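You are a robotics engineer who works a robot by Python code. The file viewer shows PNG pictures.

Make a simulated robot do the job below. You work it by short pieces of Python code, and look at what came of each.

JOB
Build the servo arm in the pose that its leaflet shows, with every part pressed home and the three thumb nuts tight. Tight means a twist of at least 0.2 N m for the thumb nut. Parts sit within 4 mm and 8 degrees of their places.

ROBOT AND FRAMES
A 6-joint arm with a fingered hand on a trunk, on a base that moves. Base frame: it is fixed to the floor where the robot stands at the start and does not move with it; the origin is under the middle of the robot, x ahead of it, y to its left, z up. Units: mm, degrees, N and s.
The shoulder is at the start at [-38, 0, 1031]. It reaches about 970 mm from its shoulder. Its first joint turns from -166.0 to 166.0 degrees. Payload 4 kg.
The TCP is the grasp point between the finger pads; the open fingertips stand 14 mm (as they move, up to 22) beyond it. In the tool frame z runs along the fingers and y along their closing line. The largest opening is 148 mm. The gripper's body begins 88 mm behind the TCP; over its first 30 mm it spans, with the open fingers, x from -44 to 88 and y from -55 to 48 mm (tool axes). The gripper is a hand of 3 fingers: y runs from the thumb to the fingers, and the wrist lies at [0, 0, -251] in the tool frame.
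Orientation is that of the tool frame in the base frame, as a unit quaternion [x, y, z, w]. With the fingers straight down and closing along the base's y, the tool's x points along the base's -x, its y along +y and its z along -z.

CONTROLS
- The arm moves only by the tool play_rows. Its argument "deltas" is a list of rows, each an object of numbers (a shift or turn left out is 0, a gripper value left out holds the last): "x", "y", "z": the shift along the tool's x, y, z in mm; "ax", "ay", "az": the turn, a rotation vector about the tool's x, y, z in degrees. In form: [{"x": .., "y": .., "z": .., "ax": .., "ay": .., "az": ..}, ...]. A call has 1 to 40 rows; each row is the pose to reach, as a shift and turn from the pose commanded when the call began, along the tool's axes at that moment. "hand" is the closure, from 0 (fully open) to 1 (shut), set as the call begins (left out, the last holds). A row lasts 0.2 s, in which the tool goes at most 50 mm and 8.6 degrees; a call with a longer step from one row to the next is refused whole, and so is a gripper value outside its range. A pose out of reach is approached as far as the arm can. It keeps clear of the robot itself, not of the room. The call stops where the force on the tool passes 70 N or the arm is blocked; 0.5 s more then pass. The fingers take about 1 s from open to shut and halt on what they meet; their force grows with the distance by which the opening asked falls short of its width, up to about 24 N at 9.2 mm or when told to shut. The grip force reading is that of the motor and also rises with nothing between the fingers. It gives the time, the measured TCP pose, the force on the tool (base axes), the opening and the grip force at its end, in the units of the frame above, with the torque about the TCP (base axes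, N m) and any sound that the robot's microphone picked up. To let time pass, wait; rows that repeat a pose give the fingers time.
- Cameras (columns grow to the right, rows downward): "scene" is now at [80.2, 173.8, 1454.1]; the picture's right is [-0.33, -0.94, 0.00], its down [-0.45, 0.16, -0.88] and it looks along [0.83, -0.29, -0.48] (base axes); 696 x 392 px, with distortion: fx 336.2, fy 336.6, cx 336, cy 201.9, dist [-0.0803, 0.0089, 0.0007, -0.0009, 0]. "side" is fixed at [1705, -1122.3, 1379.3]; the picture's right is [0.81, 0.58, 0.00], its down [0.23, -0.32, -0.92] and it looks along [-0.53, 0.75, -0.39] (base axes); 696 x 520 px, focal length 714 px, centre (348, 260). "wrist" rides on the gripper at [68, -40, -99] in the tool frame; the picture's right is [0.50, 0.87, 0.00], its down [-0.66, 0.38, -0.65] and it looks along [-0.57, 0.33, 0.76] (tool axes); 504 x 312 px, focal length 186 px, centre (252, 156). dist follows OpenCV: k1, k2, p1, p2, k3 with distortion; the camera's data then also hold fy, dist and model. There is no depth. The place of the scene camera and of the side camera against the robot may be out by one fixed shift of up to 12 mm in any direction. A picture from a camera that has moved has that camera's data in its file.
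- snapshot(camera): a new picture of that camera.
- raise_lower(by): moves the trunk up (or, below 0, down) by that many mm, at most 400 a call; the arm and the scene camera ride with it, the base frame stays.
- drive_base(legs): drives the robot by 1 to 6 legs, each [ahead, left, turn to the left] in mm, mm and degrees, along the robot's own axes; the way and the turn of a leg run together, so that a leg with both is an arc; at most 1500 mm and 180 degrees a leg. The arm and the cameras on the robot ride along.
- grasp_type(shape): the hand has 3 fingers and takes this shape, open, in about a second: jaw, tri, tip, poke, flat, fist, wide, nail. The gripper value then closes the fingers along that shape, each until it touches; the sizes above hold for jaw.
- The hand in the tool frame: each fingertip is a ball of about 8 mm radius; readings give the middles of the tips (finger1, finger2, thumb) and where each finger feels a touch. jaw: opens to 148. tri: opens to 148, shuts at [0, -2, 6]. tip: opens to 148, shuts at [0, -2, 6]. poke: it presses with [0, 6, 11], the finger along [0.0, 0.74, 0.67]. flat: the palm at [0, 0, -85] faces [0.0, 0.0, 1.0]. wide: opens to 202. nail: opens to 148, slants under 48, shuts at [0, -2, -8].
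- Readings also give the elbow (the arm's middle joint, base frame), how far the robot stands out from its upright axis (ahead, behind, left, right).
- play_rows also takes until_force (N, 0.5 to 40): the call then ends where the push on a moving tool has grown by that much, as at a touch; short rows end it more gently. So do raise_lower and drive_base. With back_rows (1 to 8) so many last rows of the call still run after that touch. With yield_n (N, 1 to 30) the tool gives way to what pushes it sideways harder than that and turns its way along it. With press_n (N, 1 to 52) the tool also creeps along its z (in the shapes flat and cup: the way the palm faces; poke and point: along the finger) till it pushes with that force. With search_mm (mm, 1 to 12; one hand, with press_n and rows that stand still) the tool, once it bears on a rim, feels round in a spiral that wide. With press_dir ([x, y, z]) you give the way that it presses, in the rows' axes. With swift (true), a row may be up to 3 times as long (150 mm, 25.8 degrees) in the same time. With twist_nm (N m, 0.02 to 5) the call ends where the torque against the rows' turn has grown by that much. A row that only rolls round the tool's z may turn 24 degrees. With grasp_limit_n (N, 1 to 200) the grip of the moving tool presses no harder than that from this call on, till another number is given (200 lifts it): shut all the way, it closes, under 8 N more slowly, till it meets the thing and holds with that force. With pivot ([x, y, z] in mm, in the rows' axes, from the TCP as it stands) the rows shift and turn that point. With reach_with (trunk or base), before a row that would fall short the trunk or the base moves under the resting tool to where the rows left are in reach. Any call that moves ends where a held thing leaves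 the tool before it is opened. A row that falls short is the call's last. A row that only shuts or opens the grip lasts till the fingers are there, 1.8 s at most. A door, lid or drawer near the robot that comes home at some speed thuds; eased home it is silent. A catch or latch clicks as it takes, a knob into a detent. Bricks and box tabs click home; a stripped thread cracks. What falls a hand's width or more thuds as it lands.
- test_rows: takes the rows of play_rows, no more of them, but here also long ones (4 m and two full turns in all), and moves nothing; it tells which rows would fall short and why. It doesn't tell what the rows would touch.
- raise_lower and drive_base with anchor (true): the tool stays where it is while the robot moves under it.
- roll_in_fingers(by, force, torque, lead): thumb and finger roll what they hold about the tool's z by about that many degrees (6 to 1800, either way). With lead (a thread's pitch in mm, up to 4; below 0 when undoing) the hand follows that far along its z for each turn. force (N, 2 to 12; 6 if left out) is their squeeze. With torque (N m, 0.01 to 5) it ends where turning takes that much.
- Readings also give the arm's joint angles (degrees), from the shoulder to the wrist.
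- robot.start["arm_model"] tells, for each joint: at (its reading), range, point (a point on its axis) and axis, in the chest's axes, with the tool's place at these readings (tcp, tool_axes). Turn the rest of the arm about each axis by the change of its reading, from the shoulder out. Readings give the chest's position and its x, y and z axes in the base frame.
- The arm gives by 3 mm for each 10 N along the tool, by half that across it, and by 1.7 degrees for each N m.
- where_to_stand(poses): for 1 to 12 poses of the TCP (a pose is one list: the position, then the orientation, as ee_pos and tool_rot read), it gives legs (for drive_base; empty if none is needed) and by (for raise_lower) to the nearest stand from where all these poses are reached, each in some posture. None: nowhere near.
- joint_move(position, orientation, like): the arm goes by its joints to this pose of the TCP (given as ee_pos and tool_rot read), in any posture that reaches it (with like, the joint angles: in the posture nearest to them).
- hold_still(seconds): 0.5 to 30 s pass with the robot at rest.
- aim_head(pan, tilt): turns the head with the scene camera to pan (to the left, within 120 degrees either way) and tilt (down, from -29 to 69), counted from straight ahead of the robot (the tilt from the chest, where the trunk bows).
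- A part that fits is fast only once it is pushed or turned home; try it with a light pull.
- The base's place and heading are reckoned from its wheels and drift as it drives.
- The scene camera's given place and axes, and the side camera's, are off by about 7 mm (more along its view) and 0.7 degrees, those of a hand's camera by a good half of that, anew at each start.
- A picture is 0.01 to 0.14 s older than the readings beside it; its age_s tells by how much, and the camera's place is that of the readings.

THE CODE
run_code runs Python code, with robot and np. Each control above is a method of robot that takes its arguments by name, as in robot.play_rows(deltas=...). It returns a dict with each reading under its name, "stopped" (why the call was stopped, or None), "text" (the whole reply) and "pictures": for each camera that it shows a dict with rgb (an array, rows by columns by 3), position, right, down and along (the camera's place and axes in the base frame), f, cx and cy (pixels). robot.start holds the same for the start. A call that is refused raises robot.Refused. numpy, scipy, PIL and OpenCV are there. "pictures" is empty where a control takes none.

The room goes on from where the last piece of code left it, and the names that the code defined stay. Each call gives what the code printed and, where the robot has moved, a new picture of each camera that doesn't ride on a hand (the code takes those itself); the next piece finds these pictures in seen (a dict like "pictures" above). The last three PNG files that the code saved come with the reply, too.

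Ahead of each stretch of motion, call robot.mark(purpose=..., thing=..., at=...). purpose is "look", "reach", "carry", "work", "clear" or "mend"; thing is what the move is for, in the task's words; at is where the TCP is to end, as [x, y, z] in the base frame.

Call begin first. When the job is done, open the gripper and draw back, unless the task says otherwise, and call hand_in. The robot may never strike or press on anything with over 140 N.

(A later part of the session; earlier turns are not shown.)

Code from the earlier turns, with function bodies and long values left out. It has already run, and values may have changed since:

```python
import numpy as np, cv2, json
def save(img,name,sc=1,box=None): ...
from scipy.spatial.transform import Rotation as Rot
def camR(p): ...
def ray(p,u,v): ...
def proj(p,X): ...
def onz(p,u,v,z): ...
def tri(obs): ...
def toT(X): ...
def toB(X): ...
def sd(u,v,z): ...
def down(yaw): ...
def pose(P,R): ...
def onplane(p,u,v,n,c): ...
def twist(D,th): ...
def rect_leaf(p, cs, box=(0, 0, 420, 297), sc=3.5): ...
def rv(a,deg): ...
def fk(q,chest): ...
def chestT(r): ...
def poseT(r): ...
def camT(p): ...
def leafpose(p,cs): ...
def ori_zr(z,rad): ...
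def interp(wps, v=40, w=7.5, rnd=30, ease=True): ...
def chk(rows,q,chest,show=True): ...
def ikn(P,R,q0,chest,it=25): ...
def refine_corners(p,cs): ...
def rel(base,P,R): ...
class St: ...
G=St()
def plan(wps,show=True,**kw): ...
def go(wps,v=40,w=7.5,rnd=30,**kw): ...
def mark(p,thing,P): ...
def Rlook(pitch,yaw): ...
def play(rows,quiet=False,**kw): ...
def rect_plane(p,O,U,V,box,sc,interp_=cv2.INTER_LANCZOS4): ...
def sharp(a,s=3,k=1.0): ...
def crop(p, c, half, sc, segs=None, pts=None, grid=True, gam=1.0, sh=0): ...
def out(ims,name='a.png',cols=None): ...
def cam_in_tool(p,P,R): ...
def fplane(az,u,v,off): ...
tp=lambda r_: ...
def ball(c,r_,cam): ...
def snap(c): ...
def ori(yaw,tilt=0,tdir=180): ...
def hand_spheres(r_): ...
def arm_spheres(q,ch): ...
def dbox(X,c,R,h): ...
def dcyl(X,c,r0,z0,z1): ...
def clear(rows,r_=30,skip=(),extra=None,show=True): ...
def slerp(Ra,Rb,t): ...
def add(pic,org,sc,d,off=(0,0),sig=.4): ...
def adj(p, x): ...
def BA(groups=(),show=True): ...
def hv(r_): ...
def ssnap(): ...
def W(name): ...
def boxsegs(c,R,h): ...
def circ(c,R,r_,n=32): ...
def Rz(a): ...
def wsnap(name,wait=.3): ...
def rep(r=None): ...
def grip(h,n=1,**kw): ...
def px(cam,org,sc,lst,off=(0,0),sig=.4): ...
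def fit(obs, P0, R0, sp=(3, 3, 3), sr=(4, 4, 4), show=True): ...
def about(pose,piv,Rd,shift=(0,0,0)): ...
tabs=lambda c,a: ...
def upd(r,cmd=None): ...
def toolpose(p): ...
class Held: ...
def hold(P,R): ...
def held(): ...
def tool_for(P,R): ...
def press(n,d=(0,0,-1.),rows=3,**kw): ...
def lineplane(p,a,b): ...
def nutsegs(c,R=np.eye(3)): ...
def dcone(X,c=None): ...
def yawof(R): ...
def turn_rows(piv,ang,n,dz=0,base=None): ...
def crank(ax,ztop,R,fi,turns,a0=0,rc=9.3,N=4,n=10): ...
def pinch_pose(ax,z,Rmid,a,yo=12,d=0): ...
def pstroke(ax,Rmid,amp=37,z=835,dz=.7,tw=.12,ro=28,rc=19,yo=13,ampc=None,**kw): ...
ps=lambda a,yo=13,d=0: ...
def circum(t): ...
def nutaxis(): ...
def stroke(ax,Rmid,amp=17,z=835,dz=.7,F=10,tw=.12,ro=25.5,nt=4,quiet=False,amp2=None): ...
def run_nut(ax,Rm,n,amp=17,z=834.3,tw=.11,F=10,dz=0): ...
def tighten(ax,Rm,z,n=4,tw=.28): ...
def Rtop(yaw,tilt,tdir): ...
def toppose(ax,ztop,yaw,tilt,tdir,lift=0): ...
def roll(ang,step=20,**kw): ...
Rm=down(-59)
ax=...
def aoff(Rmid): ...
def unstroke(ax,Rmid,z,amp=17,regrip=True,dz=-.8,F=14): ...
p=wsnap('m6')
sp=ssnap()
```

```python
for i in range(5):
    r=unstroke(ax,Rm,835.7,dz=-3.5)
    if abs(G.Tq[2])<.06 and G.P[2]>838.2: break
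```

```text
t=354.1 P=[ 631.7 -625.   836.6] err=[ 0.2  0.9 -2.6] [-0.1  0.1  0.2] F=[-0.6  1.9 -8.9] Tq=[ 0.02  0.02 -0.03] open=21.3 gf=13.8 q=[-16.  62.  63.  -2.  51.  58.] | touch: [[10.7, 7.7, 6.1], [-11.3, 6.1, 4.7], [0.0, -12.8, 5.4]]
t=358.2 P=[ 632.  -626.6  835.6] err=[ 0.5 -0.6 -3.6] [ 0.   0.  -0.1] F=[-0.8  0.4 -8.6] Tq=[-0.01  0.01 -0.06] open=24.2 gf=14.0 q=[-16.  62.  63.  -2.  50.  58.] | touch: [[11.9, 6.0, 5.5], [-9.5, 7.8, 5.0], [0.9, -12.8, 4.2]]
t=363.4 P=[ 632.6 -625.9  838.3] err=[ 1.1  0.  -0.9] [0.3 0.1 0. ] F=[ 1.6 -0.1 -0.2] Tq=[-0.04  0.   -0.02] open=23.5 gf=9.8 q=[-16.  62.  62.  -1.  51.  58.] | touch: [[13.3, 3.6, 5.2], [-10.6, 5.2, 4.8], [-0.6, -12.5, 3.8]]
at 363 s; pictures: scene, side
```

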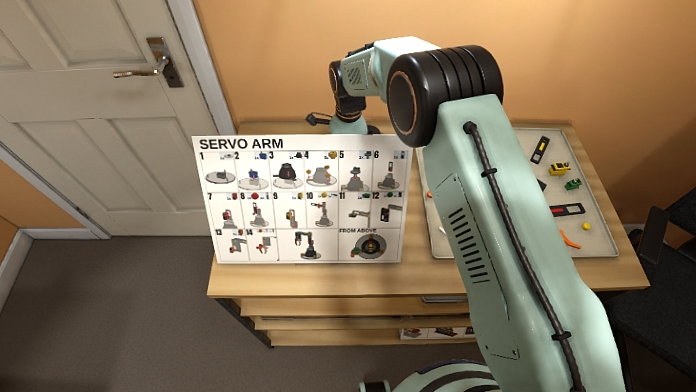

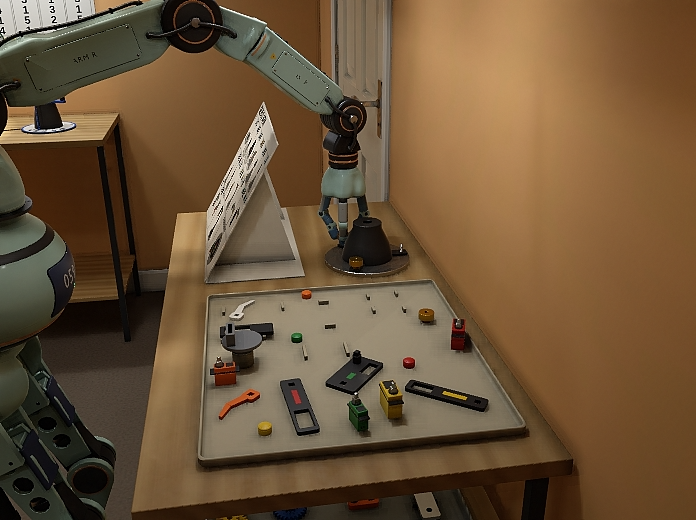

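```python
ax=.5*(ax+nutaxis());print(ax)
p=wsnap('m7')
mark('work','thumb nut',np.r_[ax,833])
G.cmd=(G.cmd[0],down(yawof(G.cmd[1])))
r=press(2.5,rows=4)
G.cmd=(G.P-[0,0,.6],down(yawof(G.R)))
r=play(turn_rows(np.r_[ax,830],-33,8,dz=-.3),twist_nm=.11)
p2=wsnap('m8')
out([crop(p,(252,140),(35,30),10,sh=.8,gam=.7),crop(p2,(252,140),(35,30),10,sh=.8,gam=.7)])
```

```text
[ 632.06 -625.5 ]
t=364.8 P=[ 632.2 -625.2  836.5] err=[0. 0. 0.] [0. 0. 0.] F=[ 1.7 -0.9  1. ] Tq=[-0.08 -0.03 -0.1 ] open=24.3 gf=13.5 q=[-16.  62.  62.  -2.  51.  58.] | mean force: [1.28, 1.0, 0.79] | touch: [[12.6, 3.6, 4.5], [-11.0, 3.5, 4.9], [-0.1, -14.3, 4.9]]
t=366.7 P=[ 632.1 -626.3  835.1] err=[-0.2 -0.9 -0.5] [-0.1  0.1  0.2] F=[-0.2  0.1  0.9] Tq=[0.01 0.04 0.09] open=24.3 gf=13.3 q=[-16.  63.  62.  -2.  51.  91.] | touch: [[12.7, 3.5, 4.5], [-10.8, 4.1, 5.0], [0.2, -14.1, 5.3]]
crop origin 217 110 sc 10
crop origin 217 110 sc 10
at 367 s; pictures: scene, side, a.png
```

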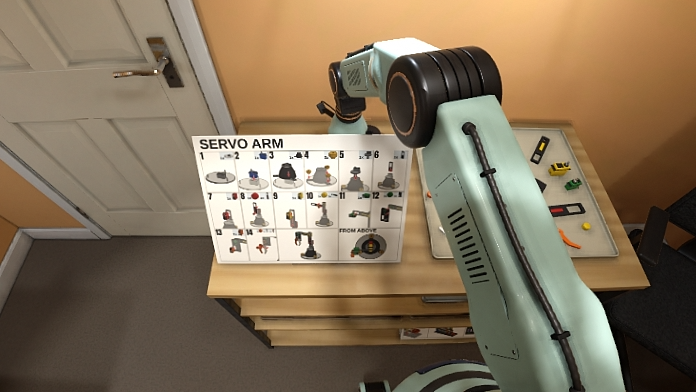

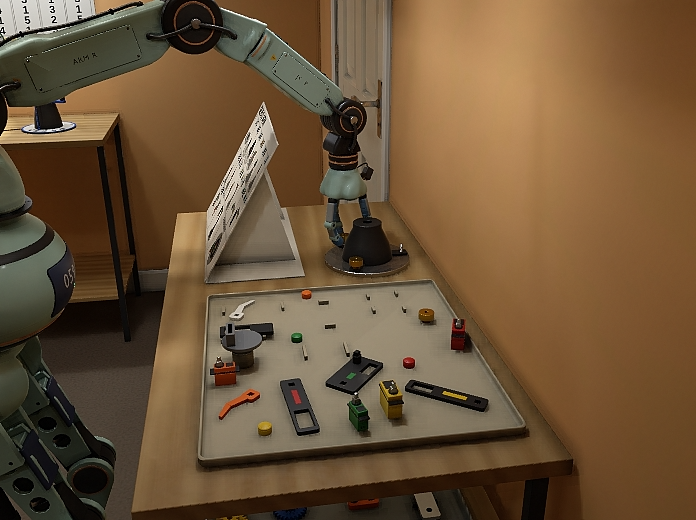

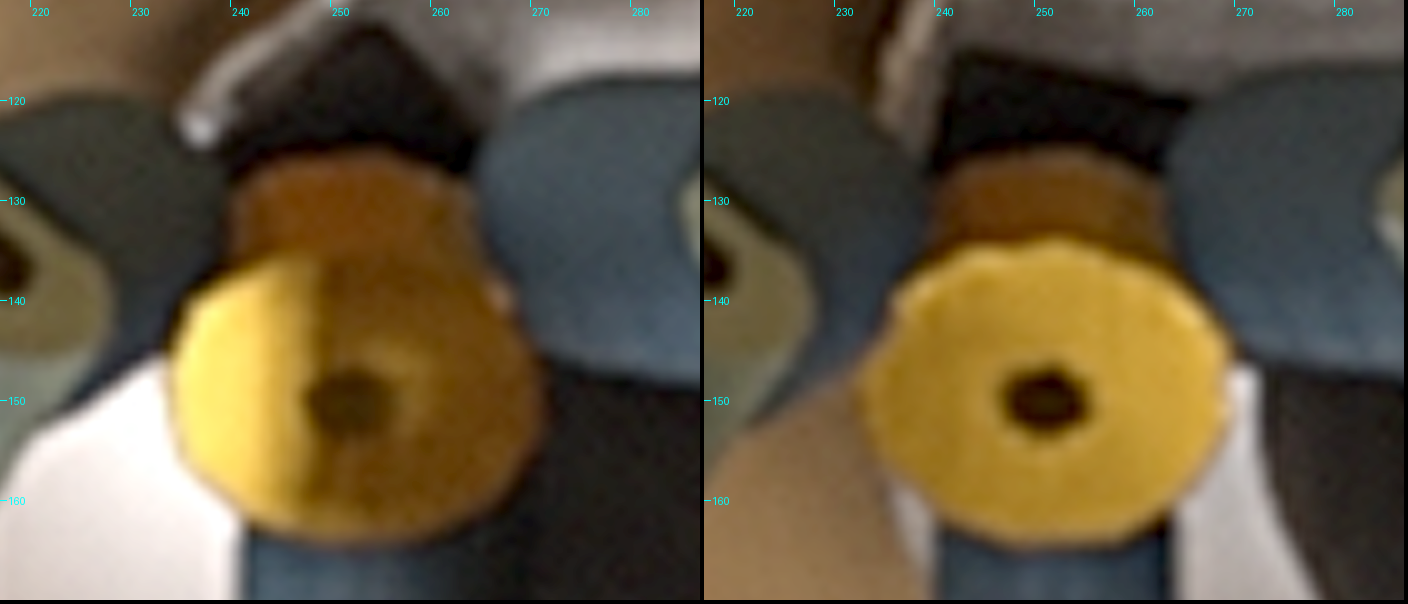

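```python
for i in range(4):
    r=stroke(ax,Rm,amp=16,z=835.7,tw=.15)
    ax=ax+.4*(nutaxis()-ax);print('   ',r['fingertips'],ax,G.Tq)
    if r['stopped']:break
```

```text
t=370.2 Fo=[-1.   0.4  0. ] F=[-0.3  0.6  0.2] Tz=0.11 gf=9.8 a=-16  
    [[17.0, 7.6, 5.3], [-15.3, 8.8, 4.9], [-0.2, -17.8, 5.1]] [ 632.   -625.78] [ 0.01 -0.02  0.11]
t=373.7 Fo=[-1.4  1.7 -0.2] F=[0.4 0.5 0.2] Tz=0.13 gf=9.2 a=-16  
    [[17.0, 7.4, 5.6], [-14.8, 9.8, 5.7], [0.9, -17.4, 7.0]] [ 632.14 -625.52] [-0.04 -0.04  0.13]
t=377.7 Fo=[-2.2  0.6  0.5] F=[-0.9  0.4  0.2] Tz=0.21 gf=10.2 a=-16 stopped in row 7: the torque grew by the amount asked; the commanded pose is now the measured one 
    [[17.1, 8.6, 4.7], [-15.7, 9.4, 6.0], [0.7, -18.0, 6.4]] [ 632.18 -625.54] [-0.06  0.01  0.21]
at 378 s; pictures: scene, side
```

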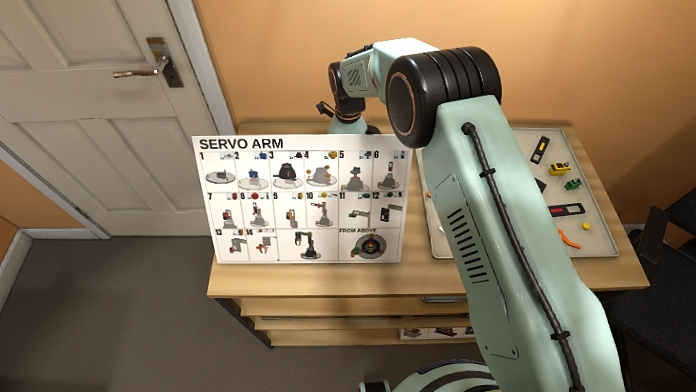

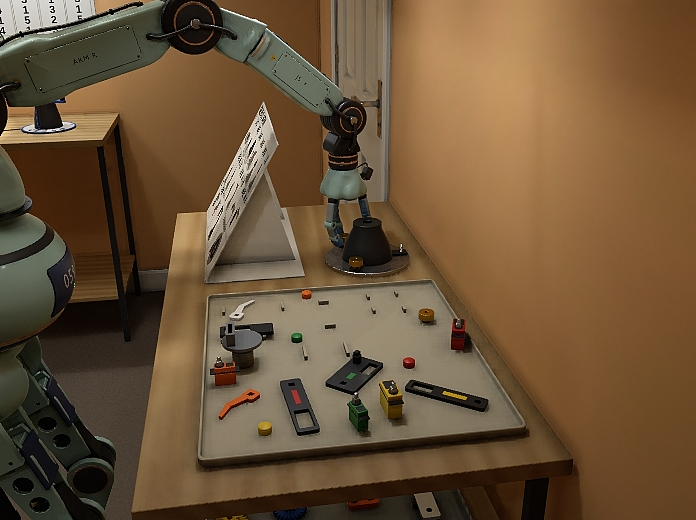

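```python
mark('mend','thumb nut',G.P)
unstroke(ax,Rm,835.7,regrip=False)
for i in range(4): unstroke(ax,Rm,835.7,dz=-1,F=12)
for i in range(7):
    B=G.cmd
    r=play([(B[0]+[0,0,1.5*(k+1)],B[1]) for k in range(4)],until_force=4.5)
    if not r['stopped']: print('FREE');break
    G.cmd=(B[0]+[0,0,.3],B[1]) if abs(G.P[2]-B[0][2])<1 else G.cmd
    unstroke(ax,Rm,835.7,dz=-1,F=12);unstroke(ax,Rm,835.7,dz=-1,F=12)
p=wsnap('m9');sp=ssnap()
out([crop(p,(252,140),(35,30),10,sh=.8,gam=.7),crop(sp,(345,240),(20,15),20,gam=.7)])
```

```text
t=379.7 P=[ 632.6 -624.9  835.9] err=[ 0.5  0.6 -0.6] [ 0.1  0.  -0.3] F=[-1.6 -0.1 -0.2] Tq=[-0.04  0.03 -0.07] open=20.7 gf=13.7 q=[-16.  62.  62.  -1.  51.  58.] | touch: [[11.8, 5.5, 4.5], [-12.6, 5.2, 5.8], [0.5, -13.3, 6.4]]
t=383.3 P=[ 632.3 -626.   836.1] err=[ 0.1 -0.5 -0.6] [-0.2  0.1 -0.2] F=[-0.1  1.3 -0.7] Tq=[-0.02  0.01 -0.1 ] open=22.7 gf=11.0 q=[-16.  63.  62.  -2.  51.  58.] | touch: [[12.4, 6.1, 6.2], [-9.3, 5.1, 6.2], [-0.9, -14.3, 5.8]]
t=386.8 P=[ 631.  -627.1  836.1] err=[-1.2 -1.6 -0.6] [0.3 0.1 0.3] F=[-0.8 -0.1 -0.1] Tq=[-0.01 -0.02 -0.07] open=21.7 gf=9.3 q=[-16.  62.  62.  -1.  51.  58.] | touch: [[11.2, 7.5, 6.5], [-9.9, 7.2, 5.5], [0.4, -12.5, 5.6]]
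t=391.0 P=[ 631.6 -626.2  837. ] err=[-0.5 -0.7  0.3] [-0.2  0.1 -0.1] F=[-0.6  1.3  1.7] Tq=[-0.12  0.01 -0.12] open=21.1 gf=11.9 q=[-16.  62.  62.  -2.  51.  58.] | touch: [[13.8, 4.2, 5.8], [-11.4, 5.6, 5.3], [0.2, -12.7, 5.2]]
t=394.8 P=[ 633.4 -625.7  834.6] err=[ 1.2 -0.2 -2.1] [ 0.  -0.3 -0.1] F=[0.1 0.8 1.3] Tq=[-0.05 -0.05 -0.09] open=20.5 gf=11.4 q=[-16.  62.  63.  -2.  50.  58.] | touch: [[10.0, 6.4, 5.7], [-11.0, 5.6, 6.2], [-2.5, -13.7, 6.7]]
t=396.0 P=[ 632.8 -627.6  840.7] err=[-0.6 -1.8  0.1] [0.1 0.  0. ] F=[-0.9  0.4 -1. ] Tq=[-0.01 -0.01 -0.01] open=19.5 gf=8.3 q=[-16.  62.  63.  -2.  51.  58.] | touch: [[11.4, 6.4, 6.6], [-9.7, 5.4, 6.0], [-0.5, -14.2, 6.4]]
FREE
crop origin 217 110 sc 10
crop origin 325 225 sc 20
at 396 s; pictures: scene, side, a.png
```

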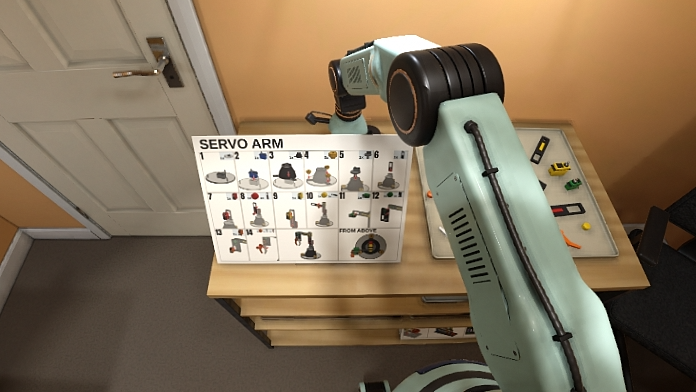

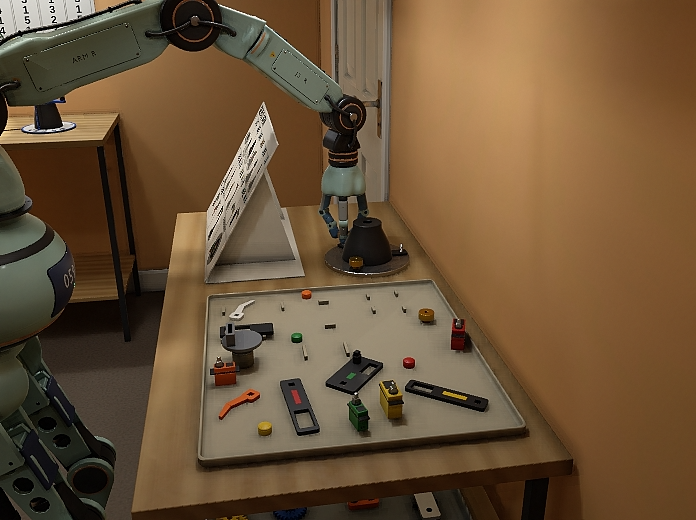

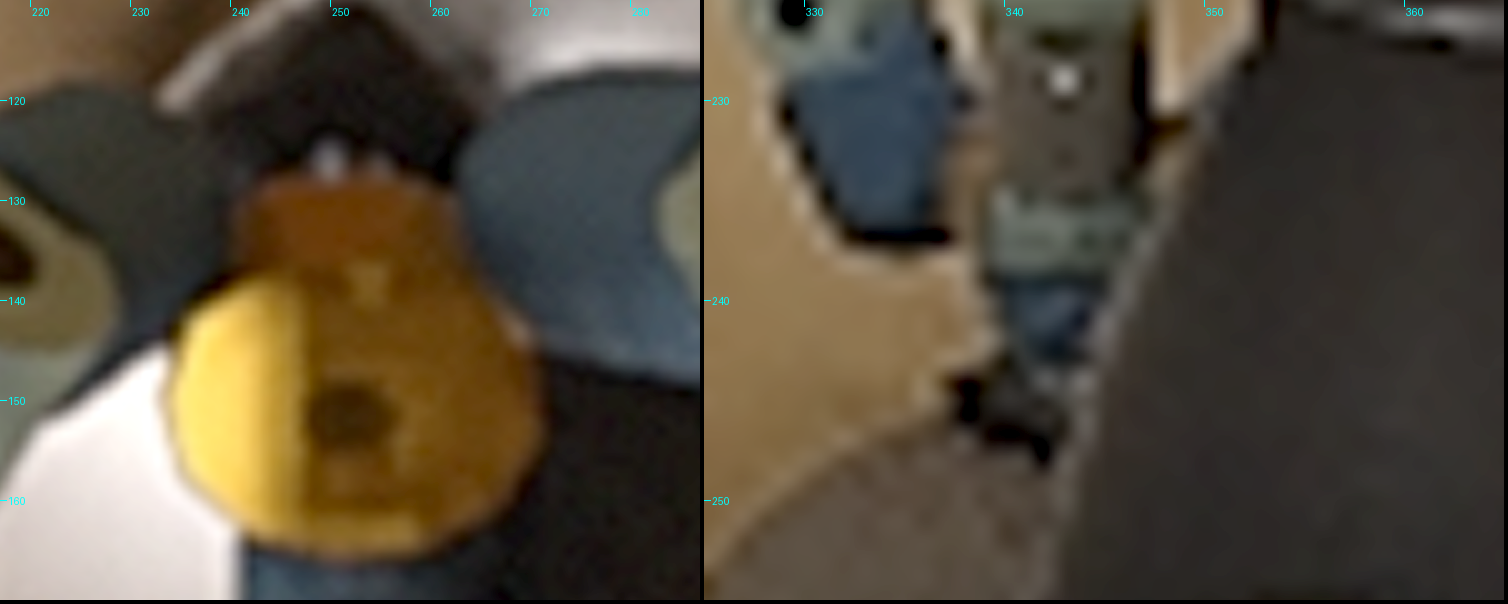

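```python
ax=np.array([632.0,-625.8]);R15=Rz(15)@Rm
go([(np.r_[ax,836.5],R15)],v=5)
grip(hv(25.5))
p=wsnap('m10');print(onz(p,252,150,835.6))
mark('work','thumb nut',np.r_[ax,833])
r=robot.roll_in_fingers(by=30,force=6);upd(r);rep();print(r['fingertips'],yawof(G.R))
p2=wsnap('m11')
out([crop(p,(252,140),(35,30),10,sh=.8,gam=.7),crop(p2,(252,140),(35,30),10,sh=.8,gam=.7)])
for i in range(4):
    r=stroke(ax,Rm,amp=16,z=835.7,tw=.15,F=8.5)
    ax=ax+.4*(nutaxis()-ax);print('   ',r['fingertips'],ax,G.Tq)
    if r['stopped']:break
```

```text
t=396.7 P=[ 631.4 -626.2  837.1] err=[-0.6 -0.4  0.6] [-0.   0.1 -0.2] F=[ 2.8  1.8 -0.6] Tq=[ 0.06 -0.04  0.01] open=19.3 gf=10.0 q=[-16.  62.  62.  -2.  51.  60.] | touch: [[11.3, 5.8, 7.2], [-10.1, 7.3, 6.7], [-1.4, -13.1, 6.2]]
t=397.8 P=[ 630.4 -626.   837.6] err=[-1.6 -0.2  1.1] [-0.1  0.2 -0.2] F=[0.3 0.3 0.5] Tq=[-0.04 -0.02 -0.01] open=34.4 gf=0.1 q=[-16.  62.  62.  -2.  51.  60.] | mean force: [0.3, 0.81, -0.24]
  tips [[23.3, 13.3, 6.8], [-21.3, 12.8, 6.0], [0.0, -26.0, 5.5]]
[ 629.36 -627.68  835.6 ]
t=403.7 P=[ 631.6 -625.2  839.1] err=[0. 0. 0.] [0. 0. 0.] F=[-0.1  0.8  0.2] Tq=[-0.01  0.03  0.01] open=29.9 gf=0.2 q=[-16.  62.  62.  -2.  51.  90.] | mean force: [-0.23, 0.28, -0.48] | fingers rolled: 30.0 | strokes: 1
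[[21.1, 12.1, 6.8], [-19.9, 11.8, 6.3], [0.3, -22.8, 6.1]] -74.11890832572789
crop origin 217 110 sc 10
crop origin 217 110 sc 10
t=407.3 Fo=[-2.2  0.9 -0.4] F=[-0.6  0.6 -0.2] Tz=0.16 gf=8.6 a=-16  
    [[17.7, 8.7, 6.3], [-16.1, 9.3, 5.9], [-1.0, -18.1, 6.4]] [ 631.76 -625.56] [-0.04  0.    0.16]
t=410.9 Fo=[-1.9  0.9 -0.1] F=[-0.8  2.8  0.2] Tz=0.11 gf=8.0 a=-16  
    [[16.4, 7.9, 5.9], [-15.8, 8.9, 5.5], [-0.7, -19.2, 6.3]] [ 631.9 -625.4] [-0.02 -0.02  0.11]
t=414.8 Fo=[-1.8  0.9  0.8] F=[-1.7  1.   0.4] Tz=0.17 gf=7.8 a=-15 stopped in row 7: the torque grew by the amount asked; the commanded pose is now the measured one 
    [[17.0, 8.7, 4.7], [-15.6, 8.6, 6.1], [-0.2, -18.3, 6.0]] [ 632.   -625.71] [-0.06 -0.02  0.17]
at 415 s; pictures: scene, side, a.png
```

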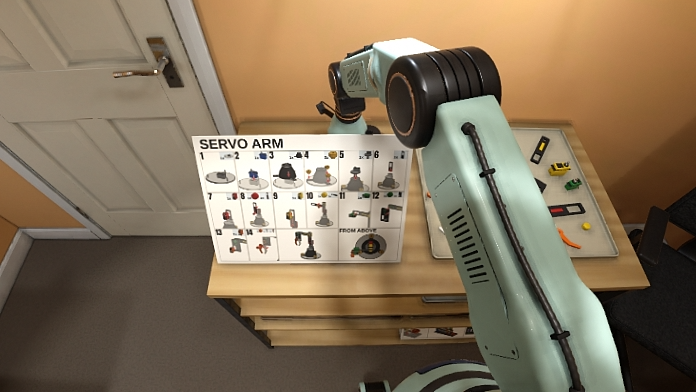

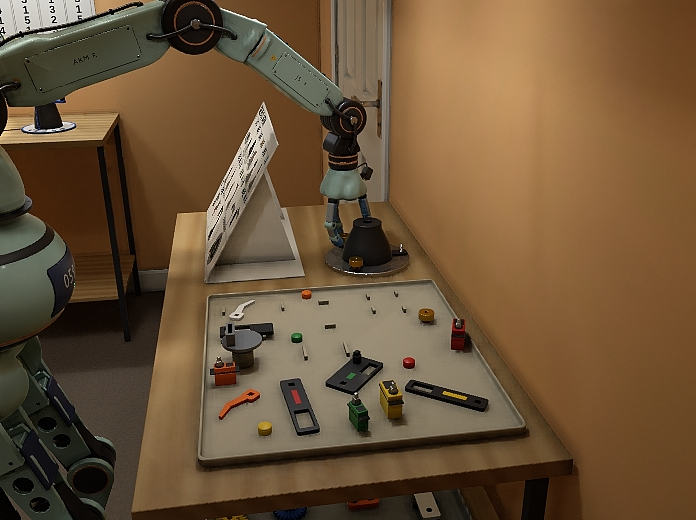

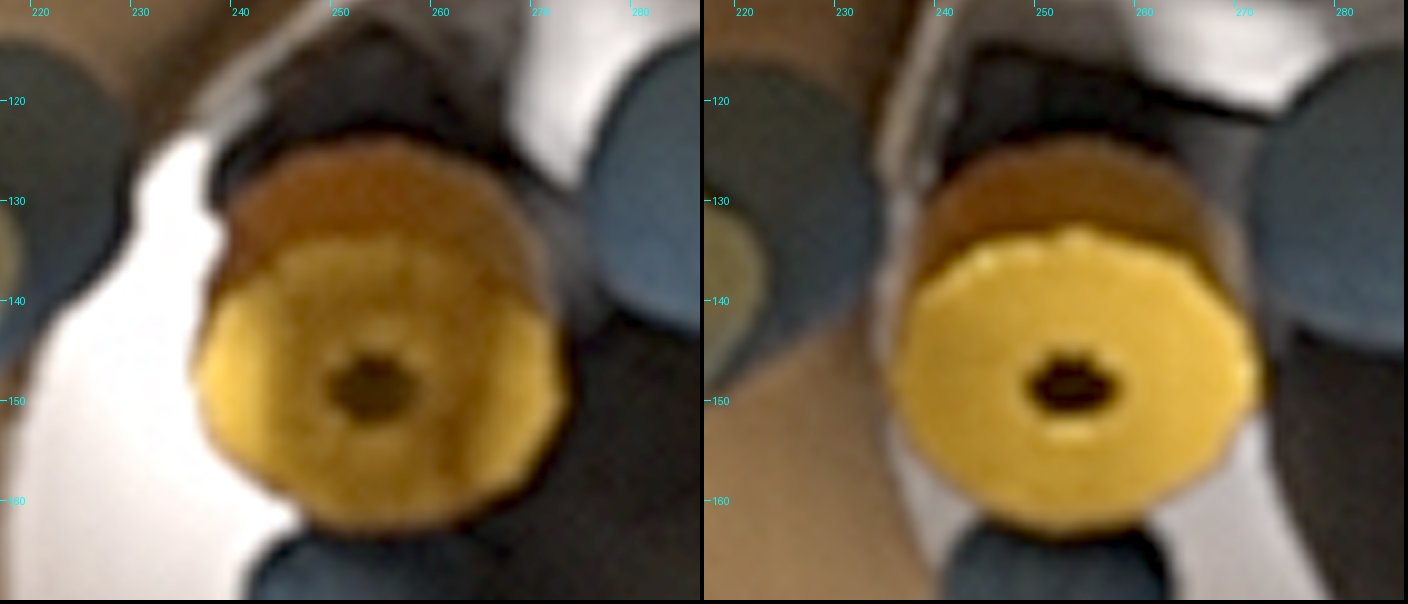

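```python
Pc_=np.r_[ax,835.7];ps=lambda a,d=0: about((Pc_,Rm),Pc_,Rz(a),(0,0,-d))
play([ps(-14.5,.5),ps(-14),ps(-7),ps(0),ps(7),ps(12)],hand=hv(25.5))
play([ps(11.7),ps(11.4),ps(11,.2),ps(11,.3)],hand=1,grasp_limit_n=10)
for a in (5,-1,-7,-13):
    play([ps(a+3,.4),ps(a,.5)])
```

```text
t=416.4 P=[ 632.8 -625.9  836.3] err=[ 0.8 -0.2  0.6] [-0.2  0.3 -0.2] F=[-0.8 -0.1 -0.8] Tq=[ 0.02 -0.02  0.01] open=34.2 gf=0.1 q=[-16.  63.  61.  -2.  52.  64.]
t=417.5 P=[ 631.3 -625.1  835.6] err=[-0.7  0.6  0.2] [0.1 0.1 0. ] F=[-1.8  1.4 -0.3] Tq=[ 0.01  0.02 -0.01] open=19.4 gf=10.3 q=[-16.  63.  62.  -1.  51.  64.] | touch: [[10.8, 7.7, 5.6], [-11.2, 6.8, 5.4], [1.5, -12.1, 6.7]]
t=418.2 P=[ 631.6 -625.3  835.3] err=[-0.4  0.4  0.1] [0.1 0.2 0.1] F=[-2.7  2.6 -0.2] Tq=[0.04 0.04 0.04] open=19.8 gf=10.0 q=[-16.  63.  62.  -1.  51.  70.] | touch: [[11.4, 7.4, 5.0], [-10.9, 7.4, 5.6], [0.5, -13.2, 5.7]]
t=418.8 P=[ 631.7 -625.   835.2] err=[-0.3  0.7  0. ] [0.4 0.1 0.1] F=[-3.5  0.4 -0.1] Tq=[-0.01  0.04  0.04] open=20.0 gf=10.4 q=[-16.  63.  62.  -1.  51.  76.] | touch: [[10.9, 7.0, 5.2], [-11.8, 6.4, 5.5], [-0.3, -11.6, 6.9]]
t=419.4 P=[ 631.6 -625.1  835.2] err=[-0.4  0.6  0. ] [ 0.3 -0.1 -0.1] F=[-2.6  2.6  0.2] Tq=[0.03 0.03 0.01] open=20.0 gf=10.0 q=[-16.  63.  62.  -1.  50.  82.] | touch: [[10.5, 6.6, 5.4], [-10.8, 6.2, 6.1], [-0.3, -12.8, 5.9]]
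t=420.1 P=[ 631.9 -625.   835.2] err=[-0.1  0.7  0. ] [ 0.1  0.1 -0.1] F=[-2.   3.9 -0.9] Tq=[0.04 0.04 0.04] open=20.1 gf=9.9 q=[-16.  63.  62.  -1.  51.  88.] | touch: [[10.5, 7.9, 4.9], [-10.1, 7.2, 5.9], [-0.6, -12.7, 6.2]]
at 420 s; pictures: scene, side
```

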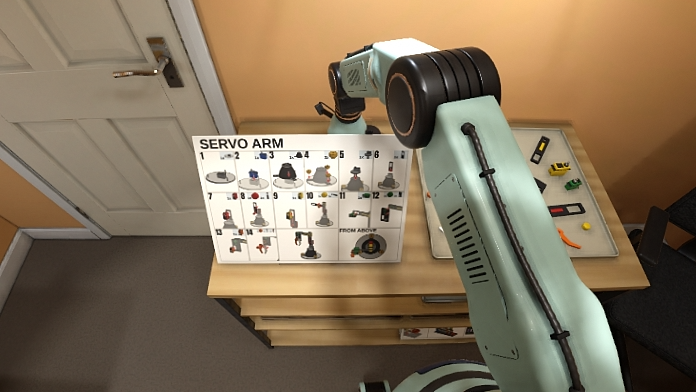

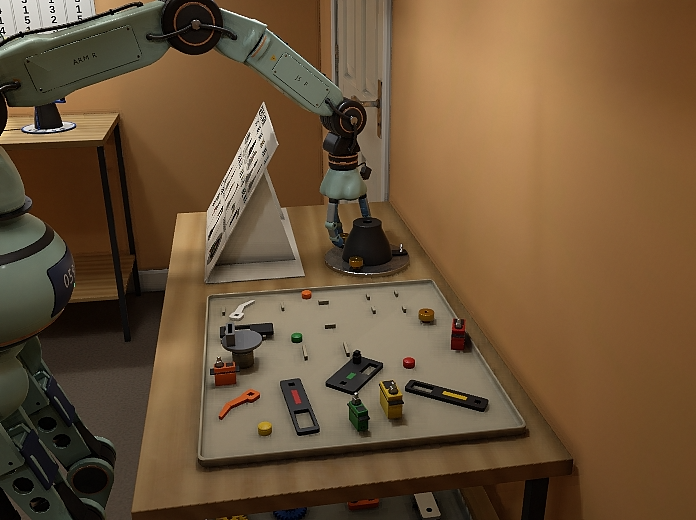

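```python
def stroke(ax,Rmid,amp=15,z=831,dz=.6,F=10,tw=.12,ro=25,nt=4,quiet=False,end=None):
    # z: height of the fingertips' middle
    Pc_=np.array([ax[0],ax[1],z]);base=(Pc_-Rmid@[0,0,5.7],Rmid)
    ps=lambda a,d=0: about(base,Pc_,Rz(a),(0,0,-d))
    a0=aoff(Rmid);a1=-amp if end is None else end
    n=max(2,int(np.ceil((amp-a0-1)/7.6)))
    play([ps(a0+.4,dz),ps(a0+1,dz/2)]+[ps(a0+1+(amp-a0-1)*(k+1)/n) for k in range(n)],hand=hv(ro),quiet=True);F1=G.F.copy()
    r=play([ps(amp-.3),ps(amp-.6),ps(amp-1,.2)]+[ps(amp-1+(a1-amp+1)*(k+1)/nt,dz) for k in range(nt)],hand=1,grasp_limit_n=F,twist_nm=tw,quiet=True)
    if not quiet or r['stopped']:print(f"t={r['time_s']} Fo={F1.round(1)} F={G.F.round(1)} Tz={G.Tq[2]:.2f} gf={r['grip_force']} a={np.degrees(Rot.from_matrix(G.R@Rmid.T).as_rotvec()[2]):.0f}",r['stopped'] or '',[l for l in r['text'].split('\n') if l.startswith('heard')] or '')
    return r
def run_nut(ax,Rm,n,z,amp=15,tw=.13,F=10,dz=.075,zmin=828.5):
    T=[]
    for i in range(n):
        r=stroke(ax,Rm,amp=amp,F=F,tw=tw,z=max(zmin,z-dz*i),quiet=True);T.append(round(float(G.Tq[2]),2))
        ax=ax+.25*(nutaxis()-ax)+.08*G.F[:2]
        if r['stopped'] or (len(T)>1 and T[-1]+T[-2]>.22):break
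    print('axis',ax,'t',r['time_s'],'n',i+1,T);return ax
ax=np.array([631.3,-624.6]);Rm=ori(-59,6,121)
Pc_=np.r_[ax,831.6];ps=lambda a,R: about((Pc_-R@[0,0,5.7],R),Pc_,Rz(a))
play([ps(-12.6,down(-59)),ps(-12,down(-59)),ps(-7,ori(-59,3,121)),ps(-2,Rm)],hand=hv(25))
ax=run_nut(ax,Rm,6,831.6,amp=16)
```

```text
t=421.3 P=[ 631.2 -623.6  837.2] err=[ 0.1  0.5 -0.1] [ 0.2  0.  -0.2] F=[-0.4 -0.3  0. ] Tq=[-0.01 -0.01  0.  ] open=35.8 gf=0.0 q=[-18.  62.  65. -10.  49.  85.]
axis [ 631.95 -625.16] t 442.4 n 6 [0.05, 0.01, 0.03, 0.05, 0.02, 0.02]
at 442 s; pictures: scene, side
```

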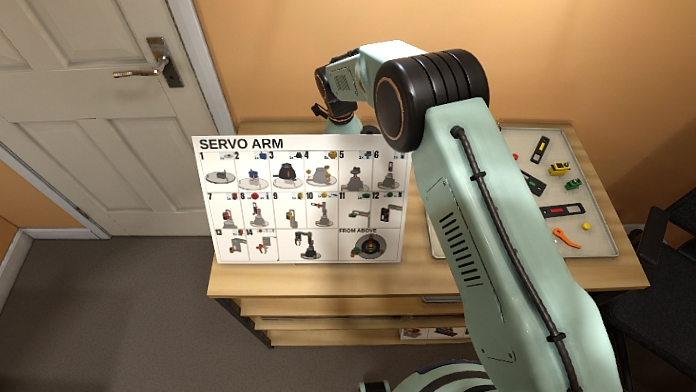

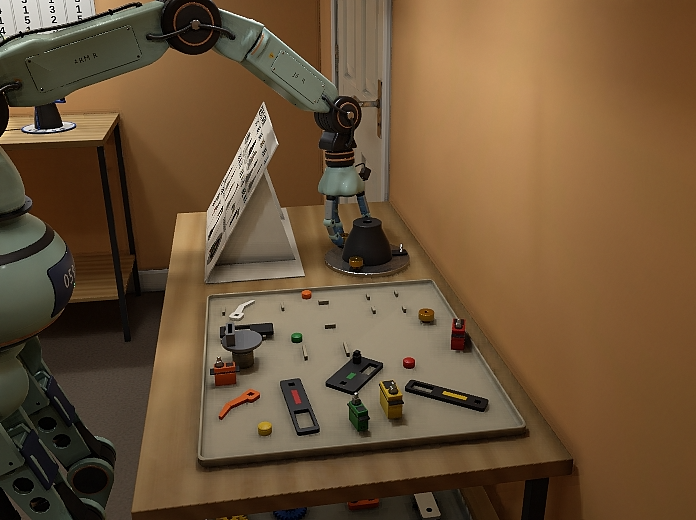

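```python
ax=run_nut(ax,Rm,45,831.1,amp=17.5,dz=.07)
p=wsnap('m12');out([crop(p,(252,140),(35,30),8,sh=.8,gam=.7)])
```

```text
axis [ 632.07 -625.21] t 571.9 n 35 [0.03, 0.02, 0.02, 0.03, 0.05, 0.01, 0.02, 0.05, 0.04, 0.03, 0.06, 0.02, 0.03, 0.02, 0.04, 0.05, 0.04, 0.05, 0.02, 0.0, 0.0, 0.03, 0.03, 0.05, 0.03, 0.03, 0.05, 0.06, -0.02, 0.04, 0.02, 0.06, 0.05, 0.16, 0.08]
crop origin 217 110 sc 8
at 572 s; pictures: scene, side, a.png
```

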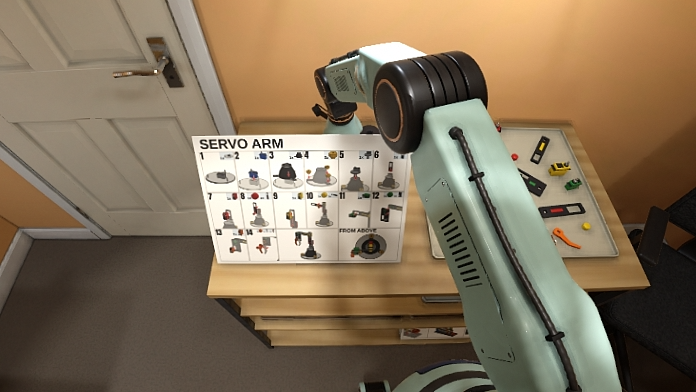

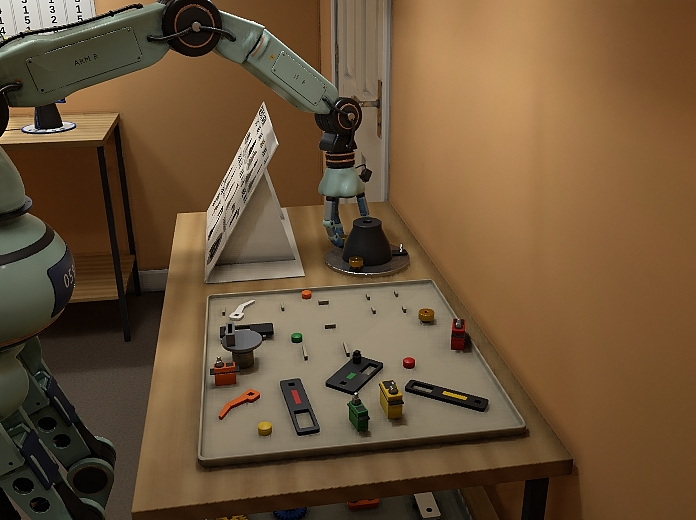

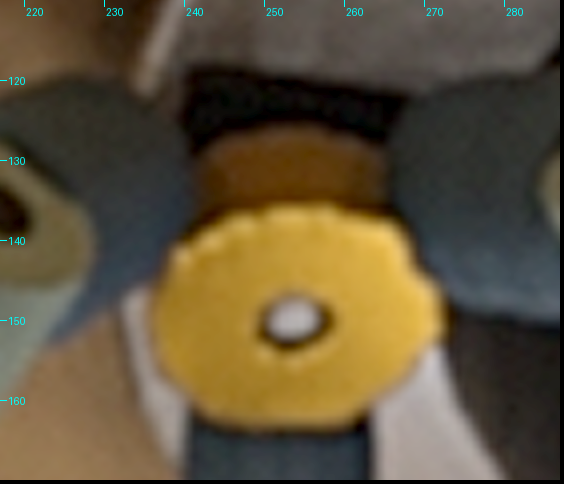

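```python
def tighten(ax,Rm,z,n=5,tw=.32):
    for i in range(n):
        r=stroke(ax,Rm,amp=15,end=-9,F=20,tw=tw,z=z,nt=8,dz=1.2)
        ax=ax+.4*(nutaxis()-ax)
        if G.Tq[2]>.26 or (r['stopped'] and G.Tq[2]>.22):break
    return ax
ax=tighten(ax,Rm,828.3)
print(robot.hold_still(seconds=.5)['torque'])
```

```text
t=576.3 Fo=[-0.6  0.1  0.3] F=[ 1.8  1.1 -0.5] Tz=0.01 gf=19.6 a=-9  
t=580.5 Fo=[-0.6  0.1 -0.2] F=[ 0.7  0.1 -0.9] Tz=0.04 gf=13.7 a=-9  
t=584.5 Fo=[-0.1 -0.2 -0.5] F=[0.6 0.5 0.7] Tz=0.03 gf=20.1 a=-9  
t=588.5 Fo=[-0.1  0.1  0.3] F=[-3.   1.2  1.1] Tz=0.06 gf=20.1 a=-9  
t=592.8 Fo=[-0.5 -1.2  0.4] F=[ 1.3 -0.1  1.6] Tz=0.05 gf=19.7 a=-9  
[-0.02, 0.03, 0.04]
at 593 s; pictures: scene, side
```

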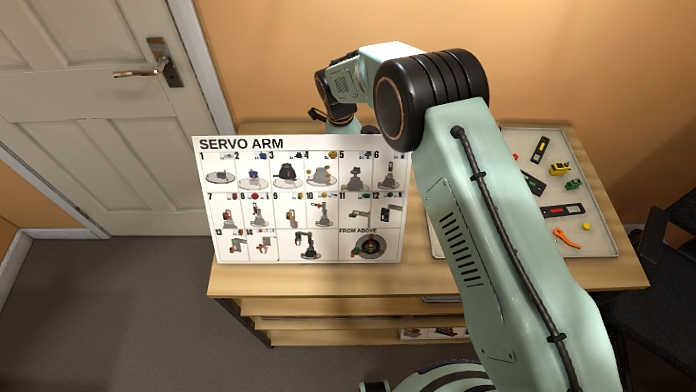

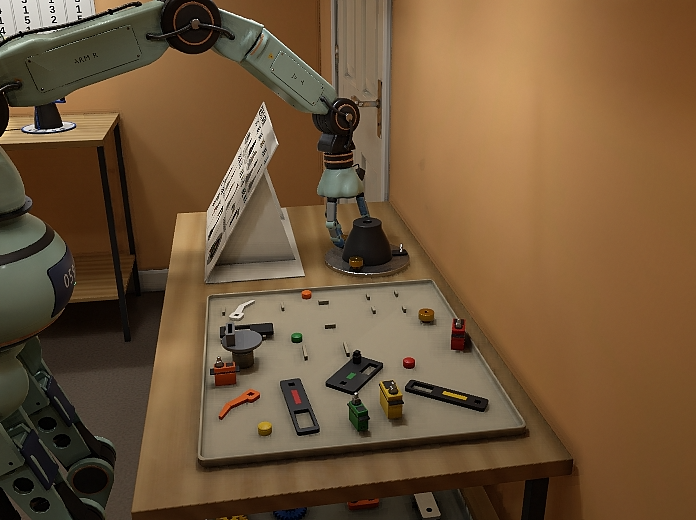

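```python
def run2(ax,Rm,n,z,amp=17,end=-13,tw=.14,F=12,dz=0,zmin=828.3):
    T=[]
    for i in range(n):
        r=stroke(ax,Rm,amp=amp,end=end,F=F,tw=tw,z=max(zmin,z-dz*i),quiet=True);T.append(round(float(G.Tq[2]),2))
        ax=ax+.25*(nutaxis()-ax)+.08*G.F[:2]
        if r['stopped'] or (len(T)>1 and T[-1]+T[-2]>.22):break
    print('axis',ax,'t',r['time_s'],'n',i+1,T);return ax
ax=run2(ax,Rm,20,828.3)
p=wsnap('m12');out([crop(p,(252,140),(35,30),8,sh=.8,gam=.7)])
```

```text
axis [ 632.54 -625.83] t 599.9 n 2 [0.08, 0.15]
crop origin 217 110 sc 8
at 600 s; pictures: scene, side, a.png
```

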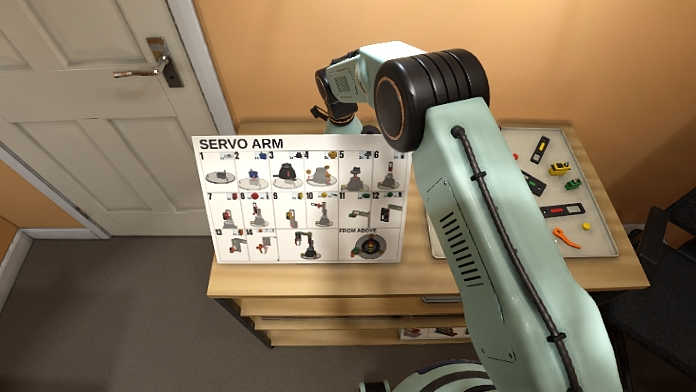

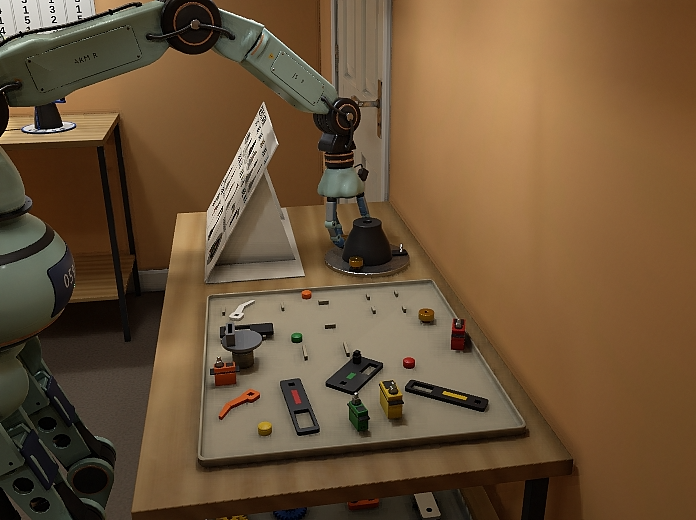

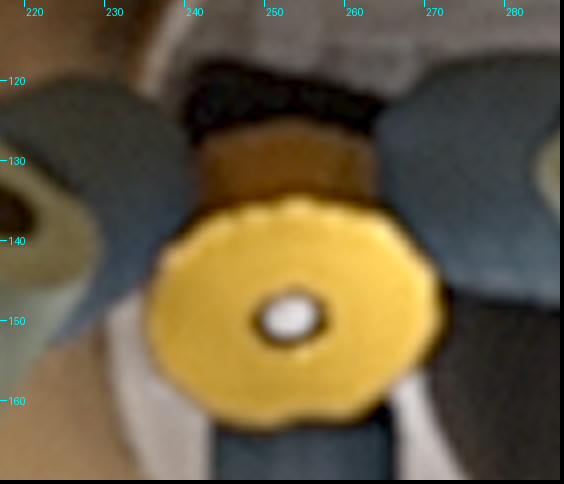

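```python
ax=tighten(ax,Rm,828.3)
print(robot.hold_still(seconds=.5)['torque'],G.r['fingertips'])
```

```text
t=604.3 Fo=[-0.1  0.6  0.1] F=[0.6 0.6 0.1] Tz=0.17 gf=20.3 a=-9  
t=608.3 Fo=[0.2 0.1 0.3] F=[ 0.2  0.4 -0.2] Tz=0.17 gf=19.7 a=-9  
t=612.5 Fo=[-0.4 -0.7 -0.6] F=[1.3 3.  0. ] Tz=0.14 gf=20.6 a=-9  
t=616.7 Fo=[-0.5 -0.1  0.2] F=[-0.3  0.7 -0.6] Tz=0.18 gf=19.8 a=-9  
t=621.7 Fo=[-0.  -0.4  0.7] F=[-1.9  0.2 -0.3] Tz=0.23 gf=20.4 a=-9  
[0.02, 0.04, 0.23] [[17.0, 8.6, 5.1], [-14.3, 8.7, 6.0], [-0.3, -18.2, 4.7]]
at 622 s; pictures: scene, side
```

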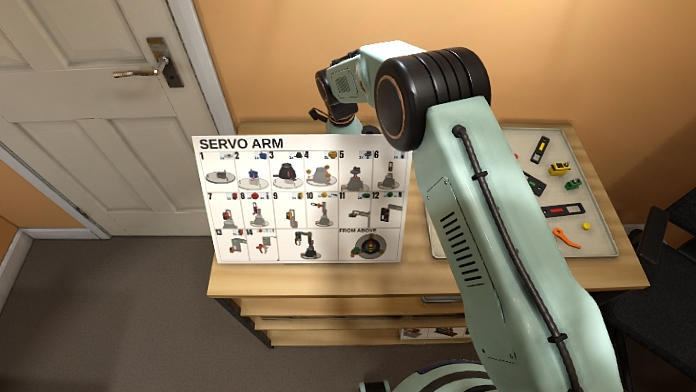

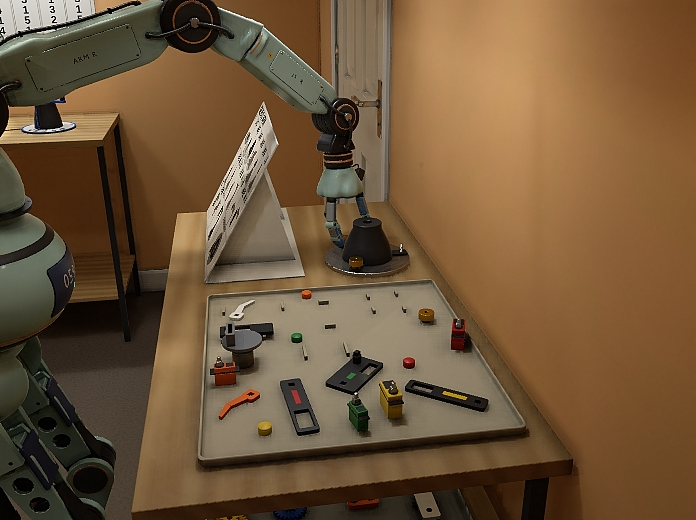

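```python
for i in range(2):
    r=stroke(ax,Rm,amp=15,end=-9,F=200,tw=.36,z=828.0,nt=8,dz=1.5)
    print([robot.hold_still(seconds=.5)['torque'][2]],r['fingertips'])
    if r['stopped']:break
p=wsnap('m13');out([crop(W('m12'),(252,145),(28,25),10,sh=.8,gam=.7),crop(p,(252,145),(28,25),10,sh=.8,gam=.7)])
```

```text
t=627.1 Fo=[-0.3 -0.1  0.3] F=[-0.  -3.7  0.4] Tz=0.30 gf=24.1 a=-9  
[0.23] [[16.0, 7.8, 5.0], [-13.1, 11.0, 4.7], [-0.8, -17.9, 4.8]]
t=632.2 Fo=[-0.3  0.  -0.9] F=[2.2 1.  0.2] Tz=0.31 gf=24.0 a=-8  
[0.32] [[17.3, 6.2, 4.8], [-14.0, 10.6, 4.4], [-0.1, -16.9, 4.5]]
crop origin 224 120 sc 10
crop origin 224 120 sc 10
at 633 s; pictures: scene, side, a.png
```

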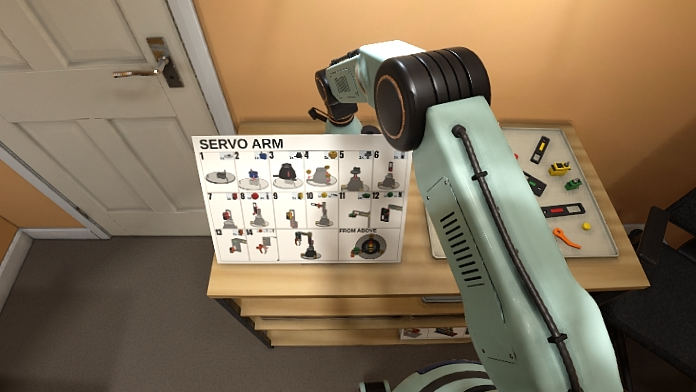

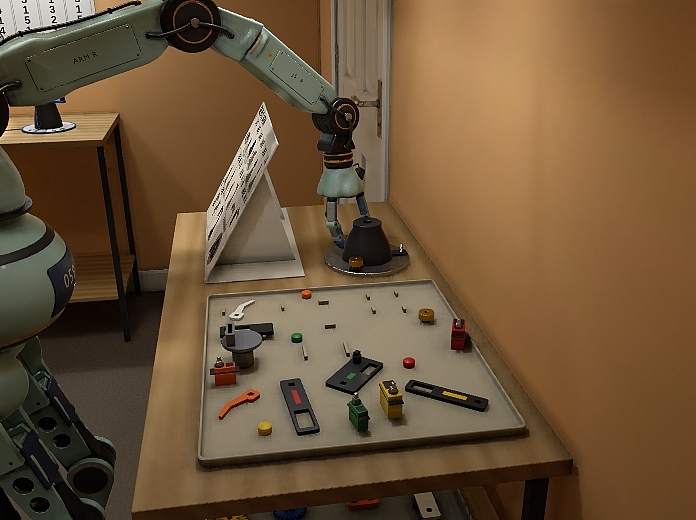

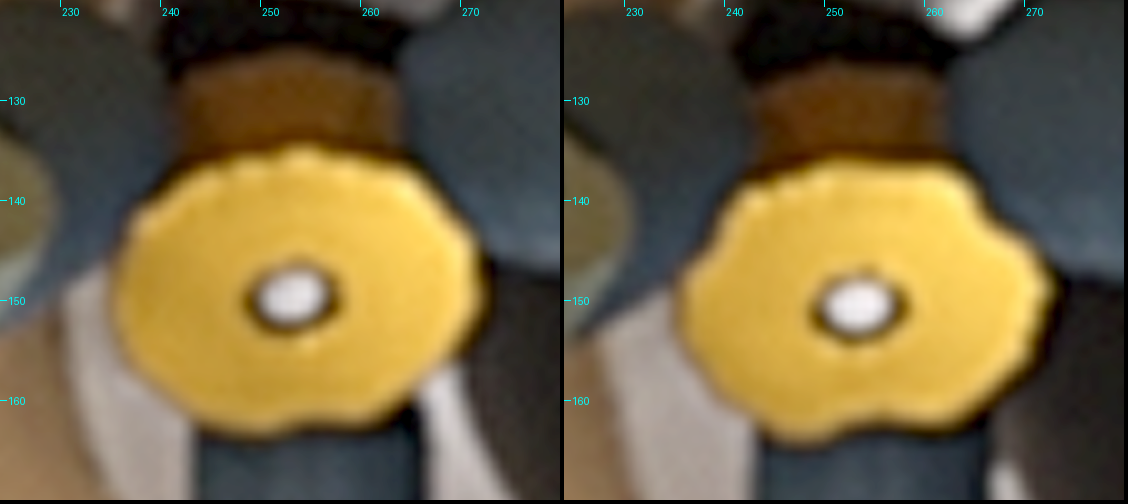

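```python
pc=np.array([667.5,-688.3,810.3])
mark('clear','thumb nut',G.P+[0,0,30])
B=G.cmd
play([(B[0]+[0,0,.7],Rz(1.5)@B[1]),(B[0]+[0,0,2],Rz(5)@B[1]),(B[0]+[-1,1,14],Rz(8)@B[1]),(B[0]+[-3,2,35],Rz(8)@B[1])],hand=hv(26))
ax1=np.array([633.3,-750.]);Rm1=ori(-59,6,241)
mark('reach','thumb nut',np.r_[ax1,834])
wp=[(np.array([620,-645,898.]),ori(-59,4,150)),(np.array([620,-730,898.]),ori(-59,4,210)),(np.r_[ax1,852.],Rm1)]
rows,e=plan(wp,False,v=30,rnd=12);b=clear(rows,26)
play(rows)
p=wsnap('m14');out([crop(p,(252,135),(35,30),8,nutsegs(np.r_[ax1,832.3]),sh=.8,gam=.7)])
```

```text
t=634.0 P=[ 628.7 -622.2  867.7] err=[-0.   0.7  0.5] [ 0.2 -0.3 -0. ] F=[ 0.8  0.1 -0.6] Tq=[-0.01  0.01  0.02] open=37.9 gf=0.0 q=[-19.  58.  67.  -9.  50.  84.]
n 7 maxerr 0.01 qmin [-18.  49.  70.  -8.  42.  56.] qmax [-3. 56. 79.  7. 49. 81.] end [-3. 56. 74.  7. 42. 56.] maxstep [3. 4. 4. 3. 2. 5.]
{'table': (33.3, 6, 20), 'cone': (2.8, 2, 9)}
t=635.7 P=[ 633.3 -749.7  852.4] err=[-0.   0.3  0.4] [-0.1 -0.  -0.1] F=[-0.  -0.6  0. ] Tq=[0.02 0.02 0.04] open=37.9 gf=0.0 q=[-3. 56. 74.  7. 42. 57.]
crop origin 217 105 sc 8
at 636 s; pictures: scene, side, a.png
```

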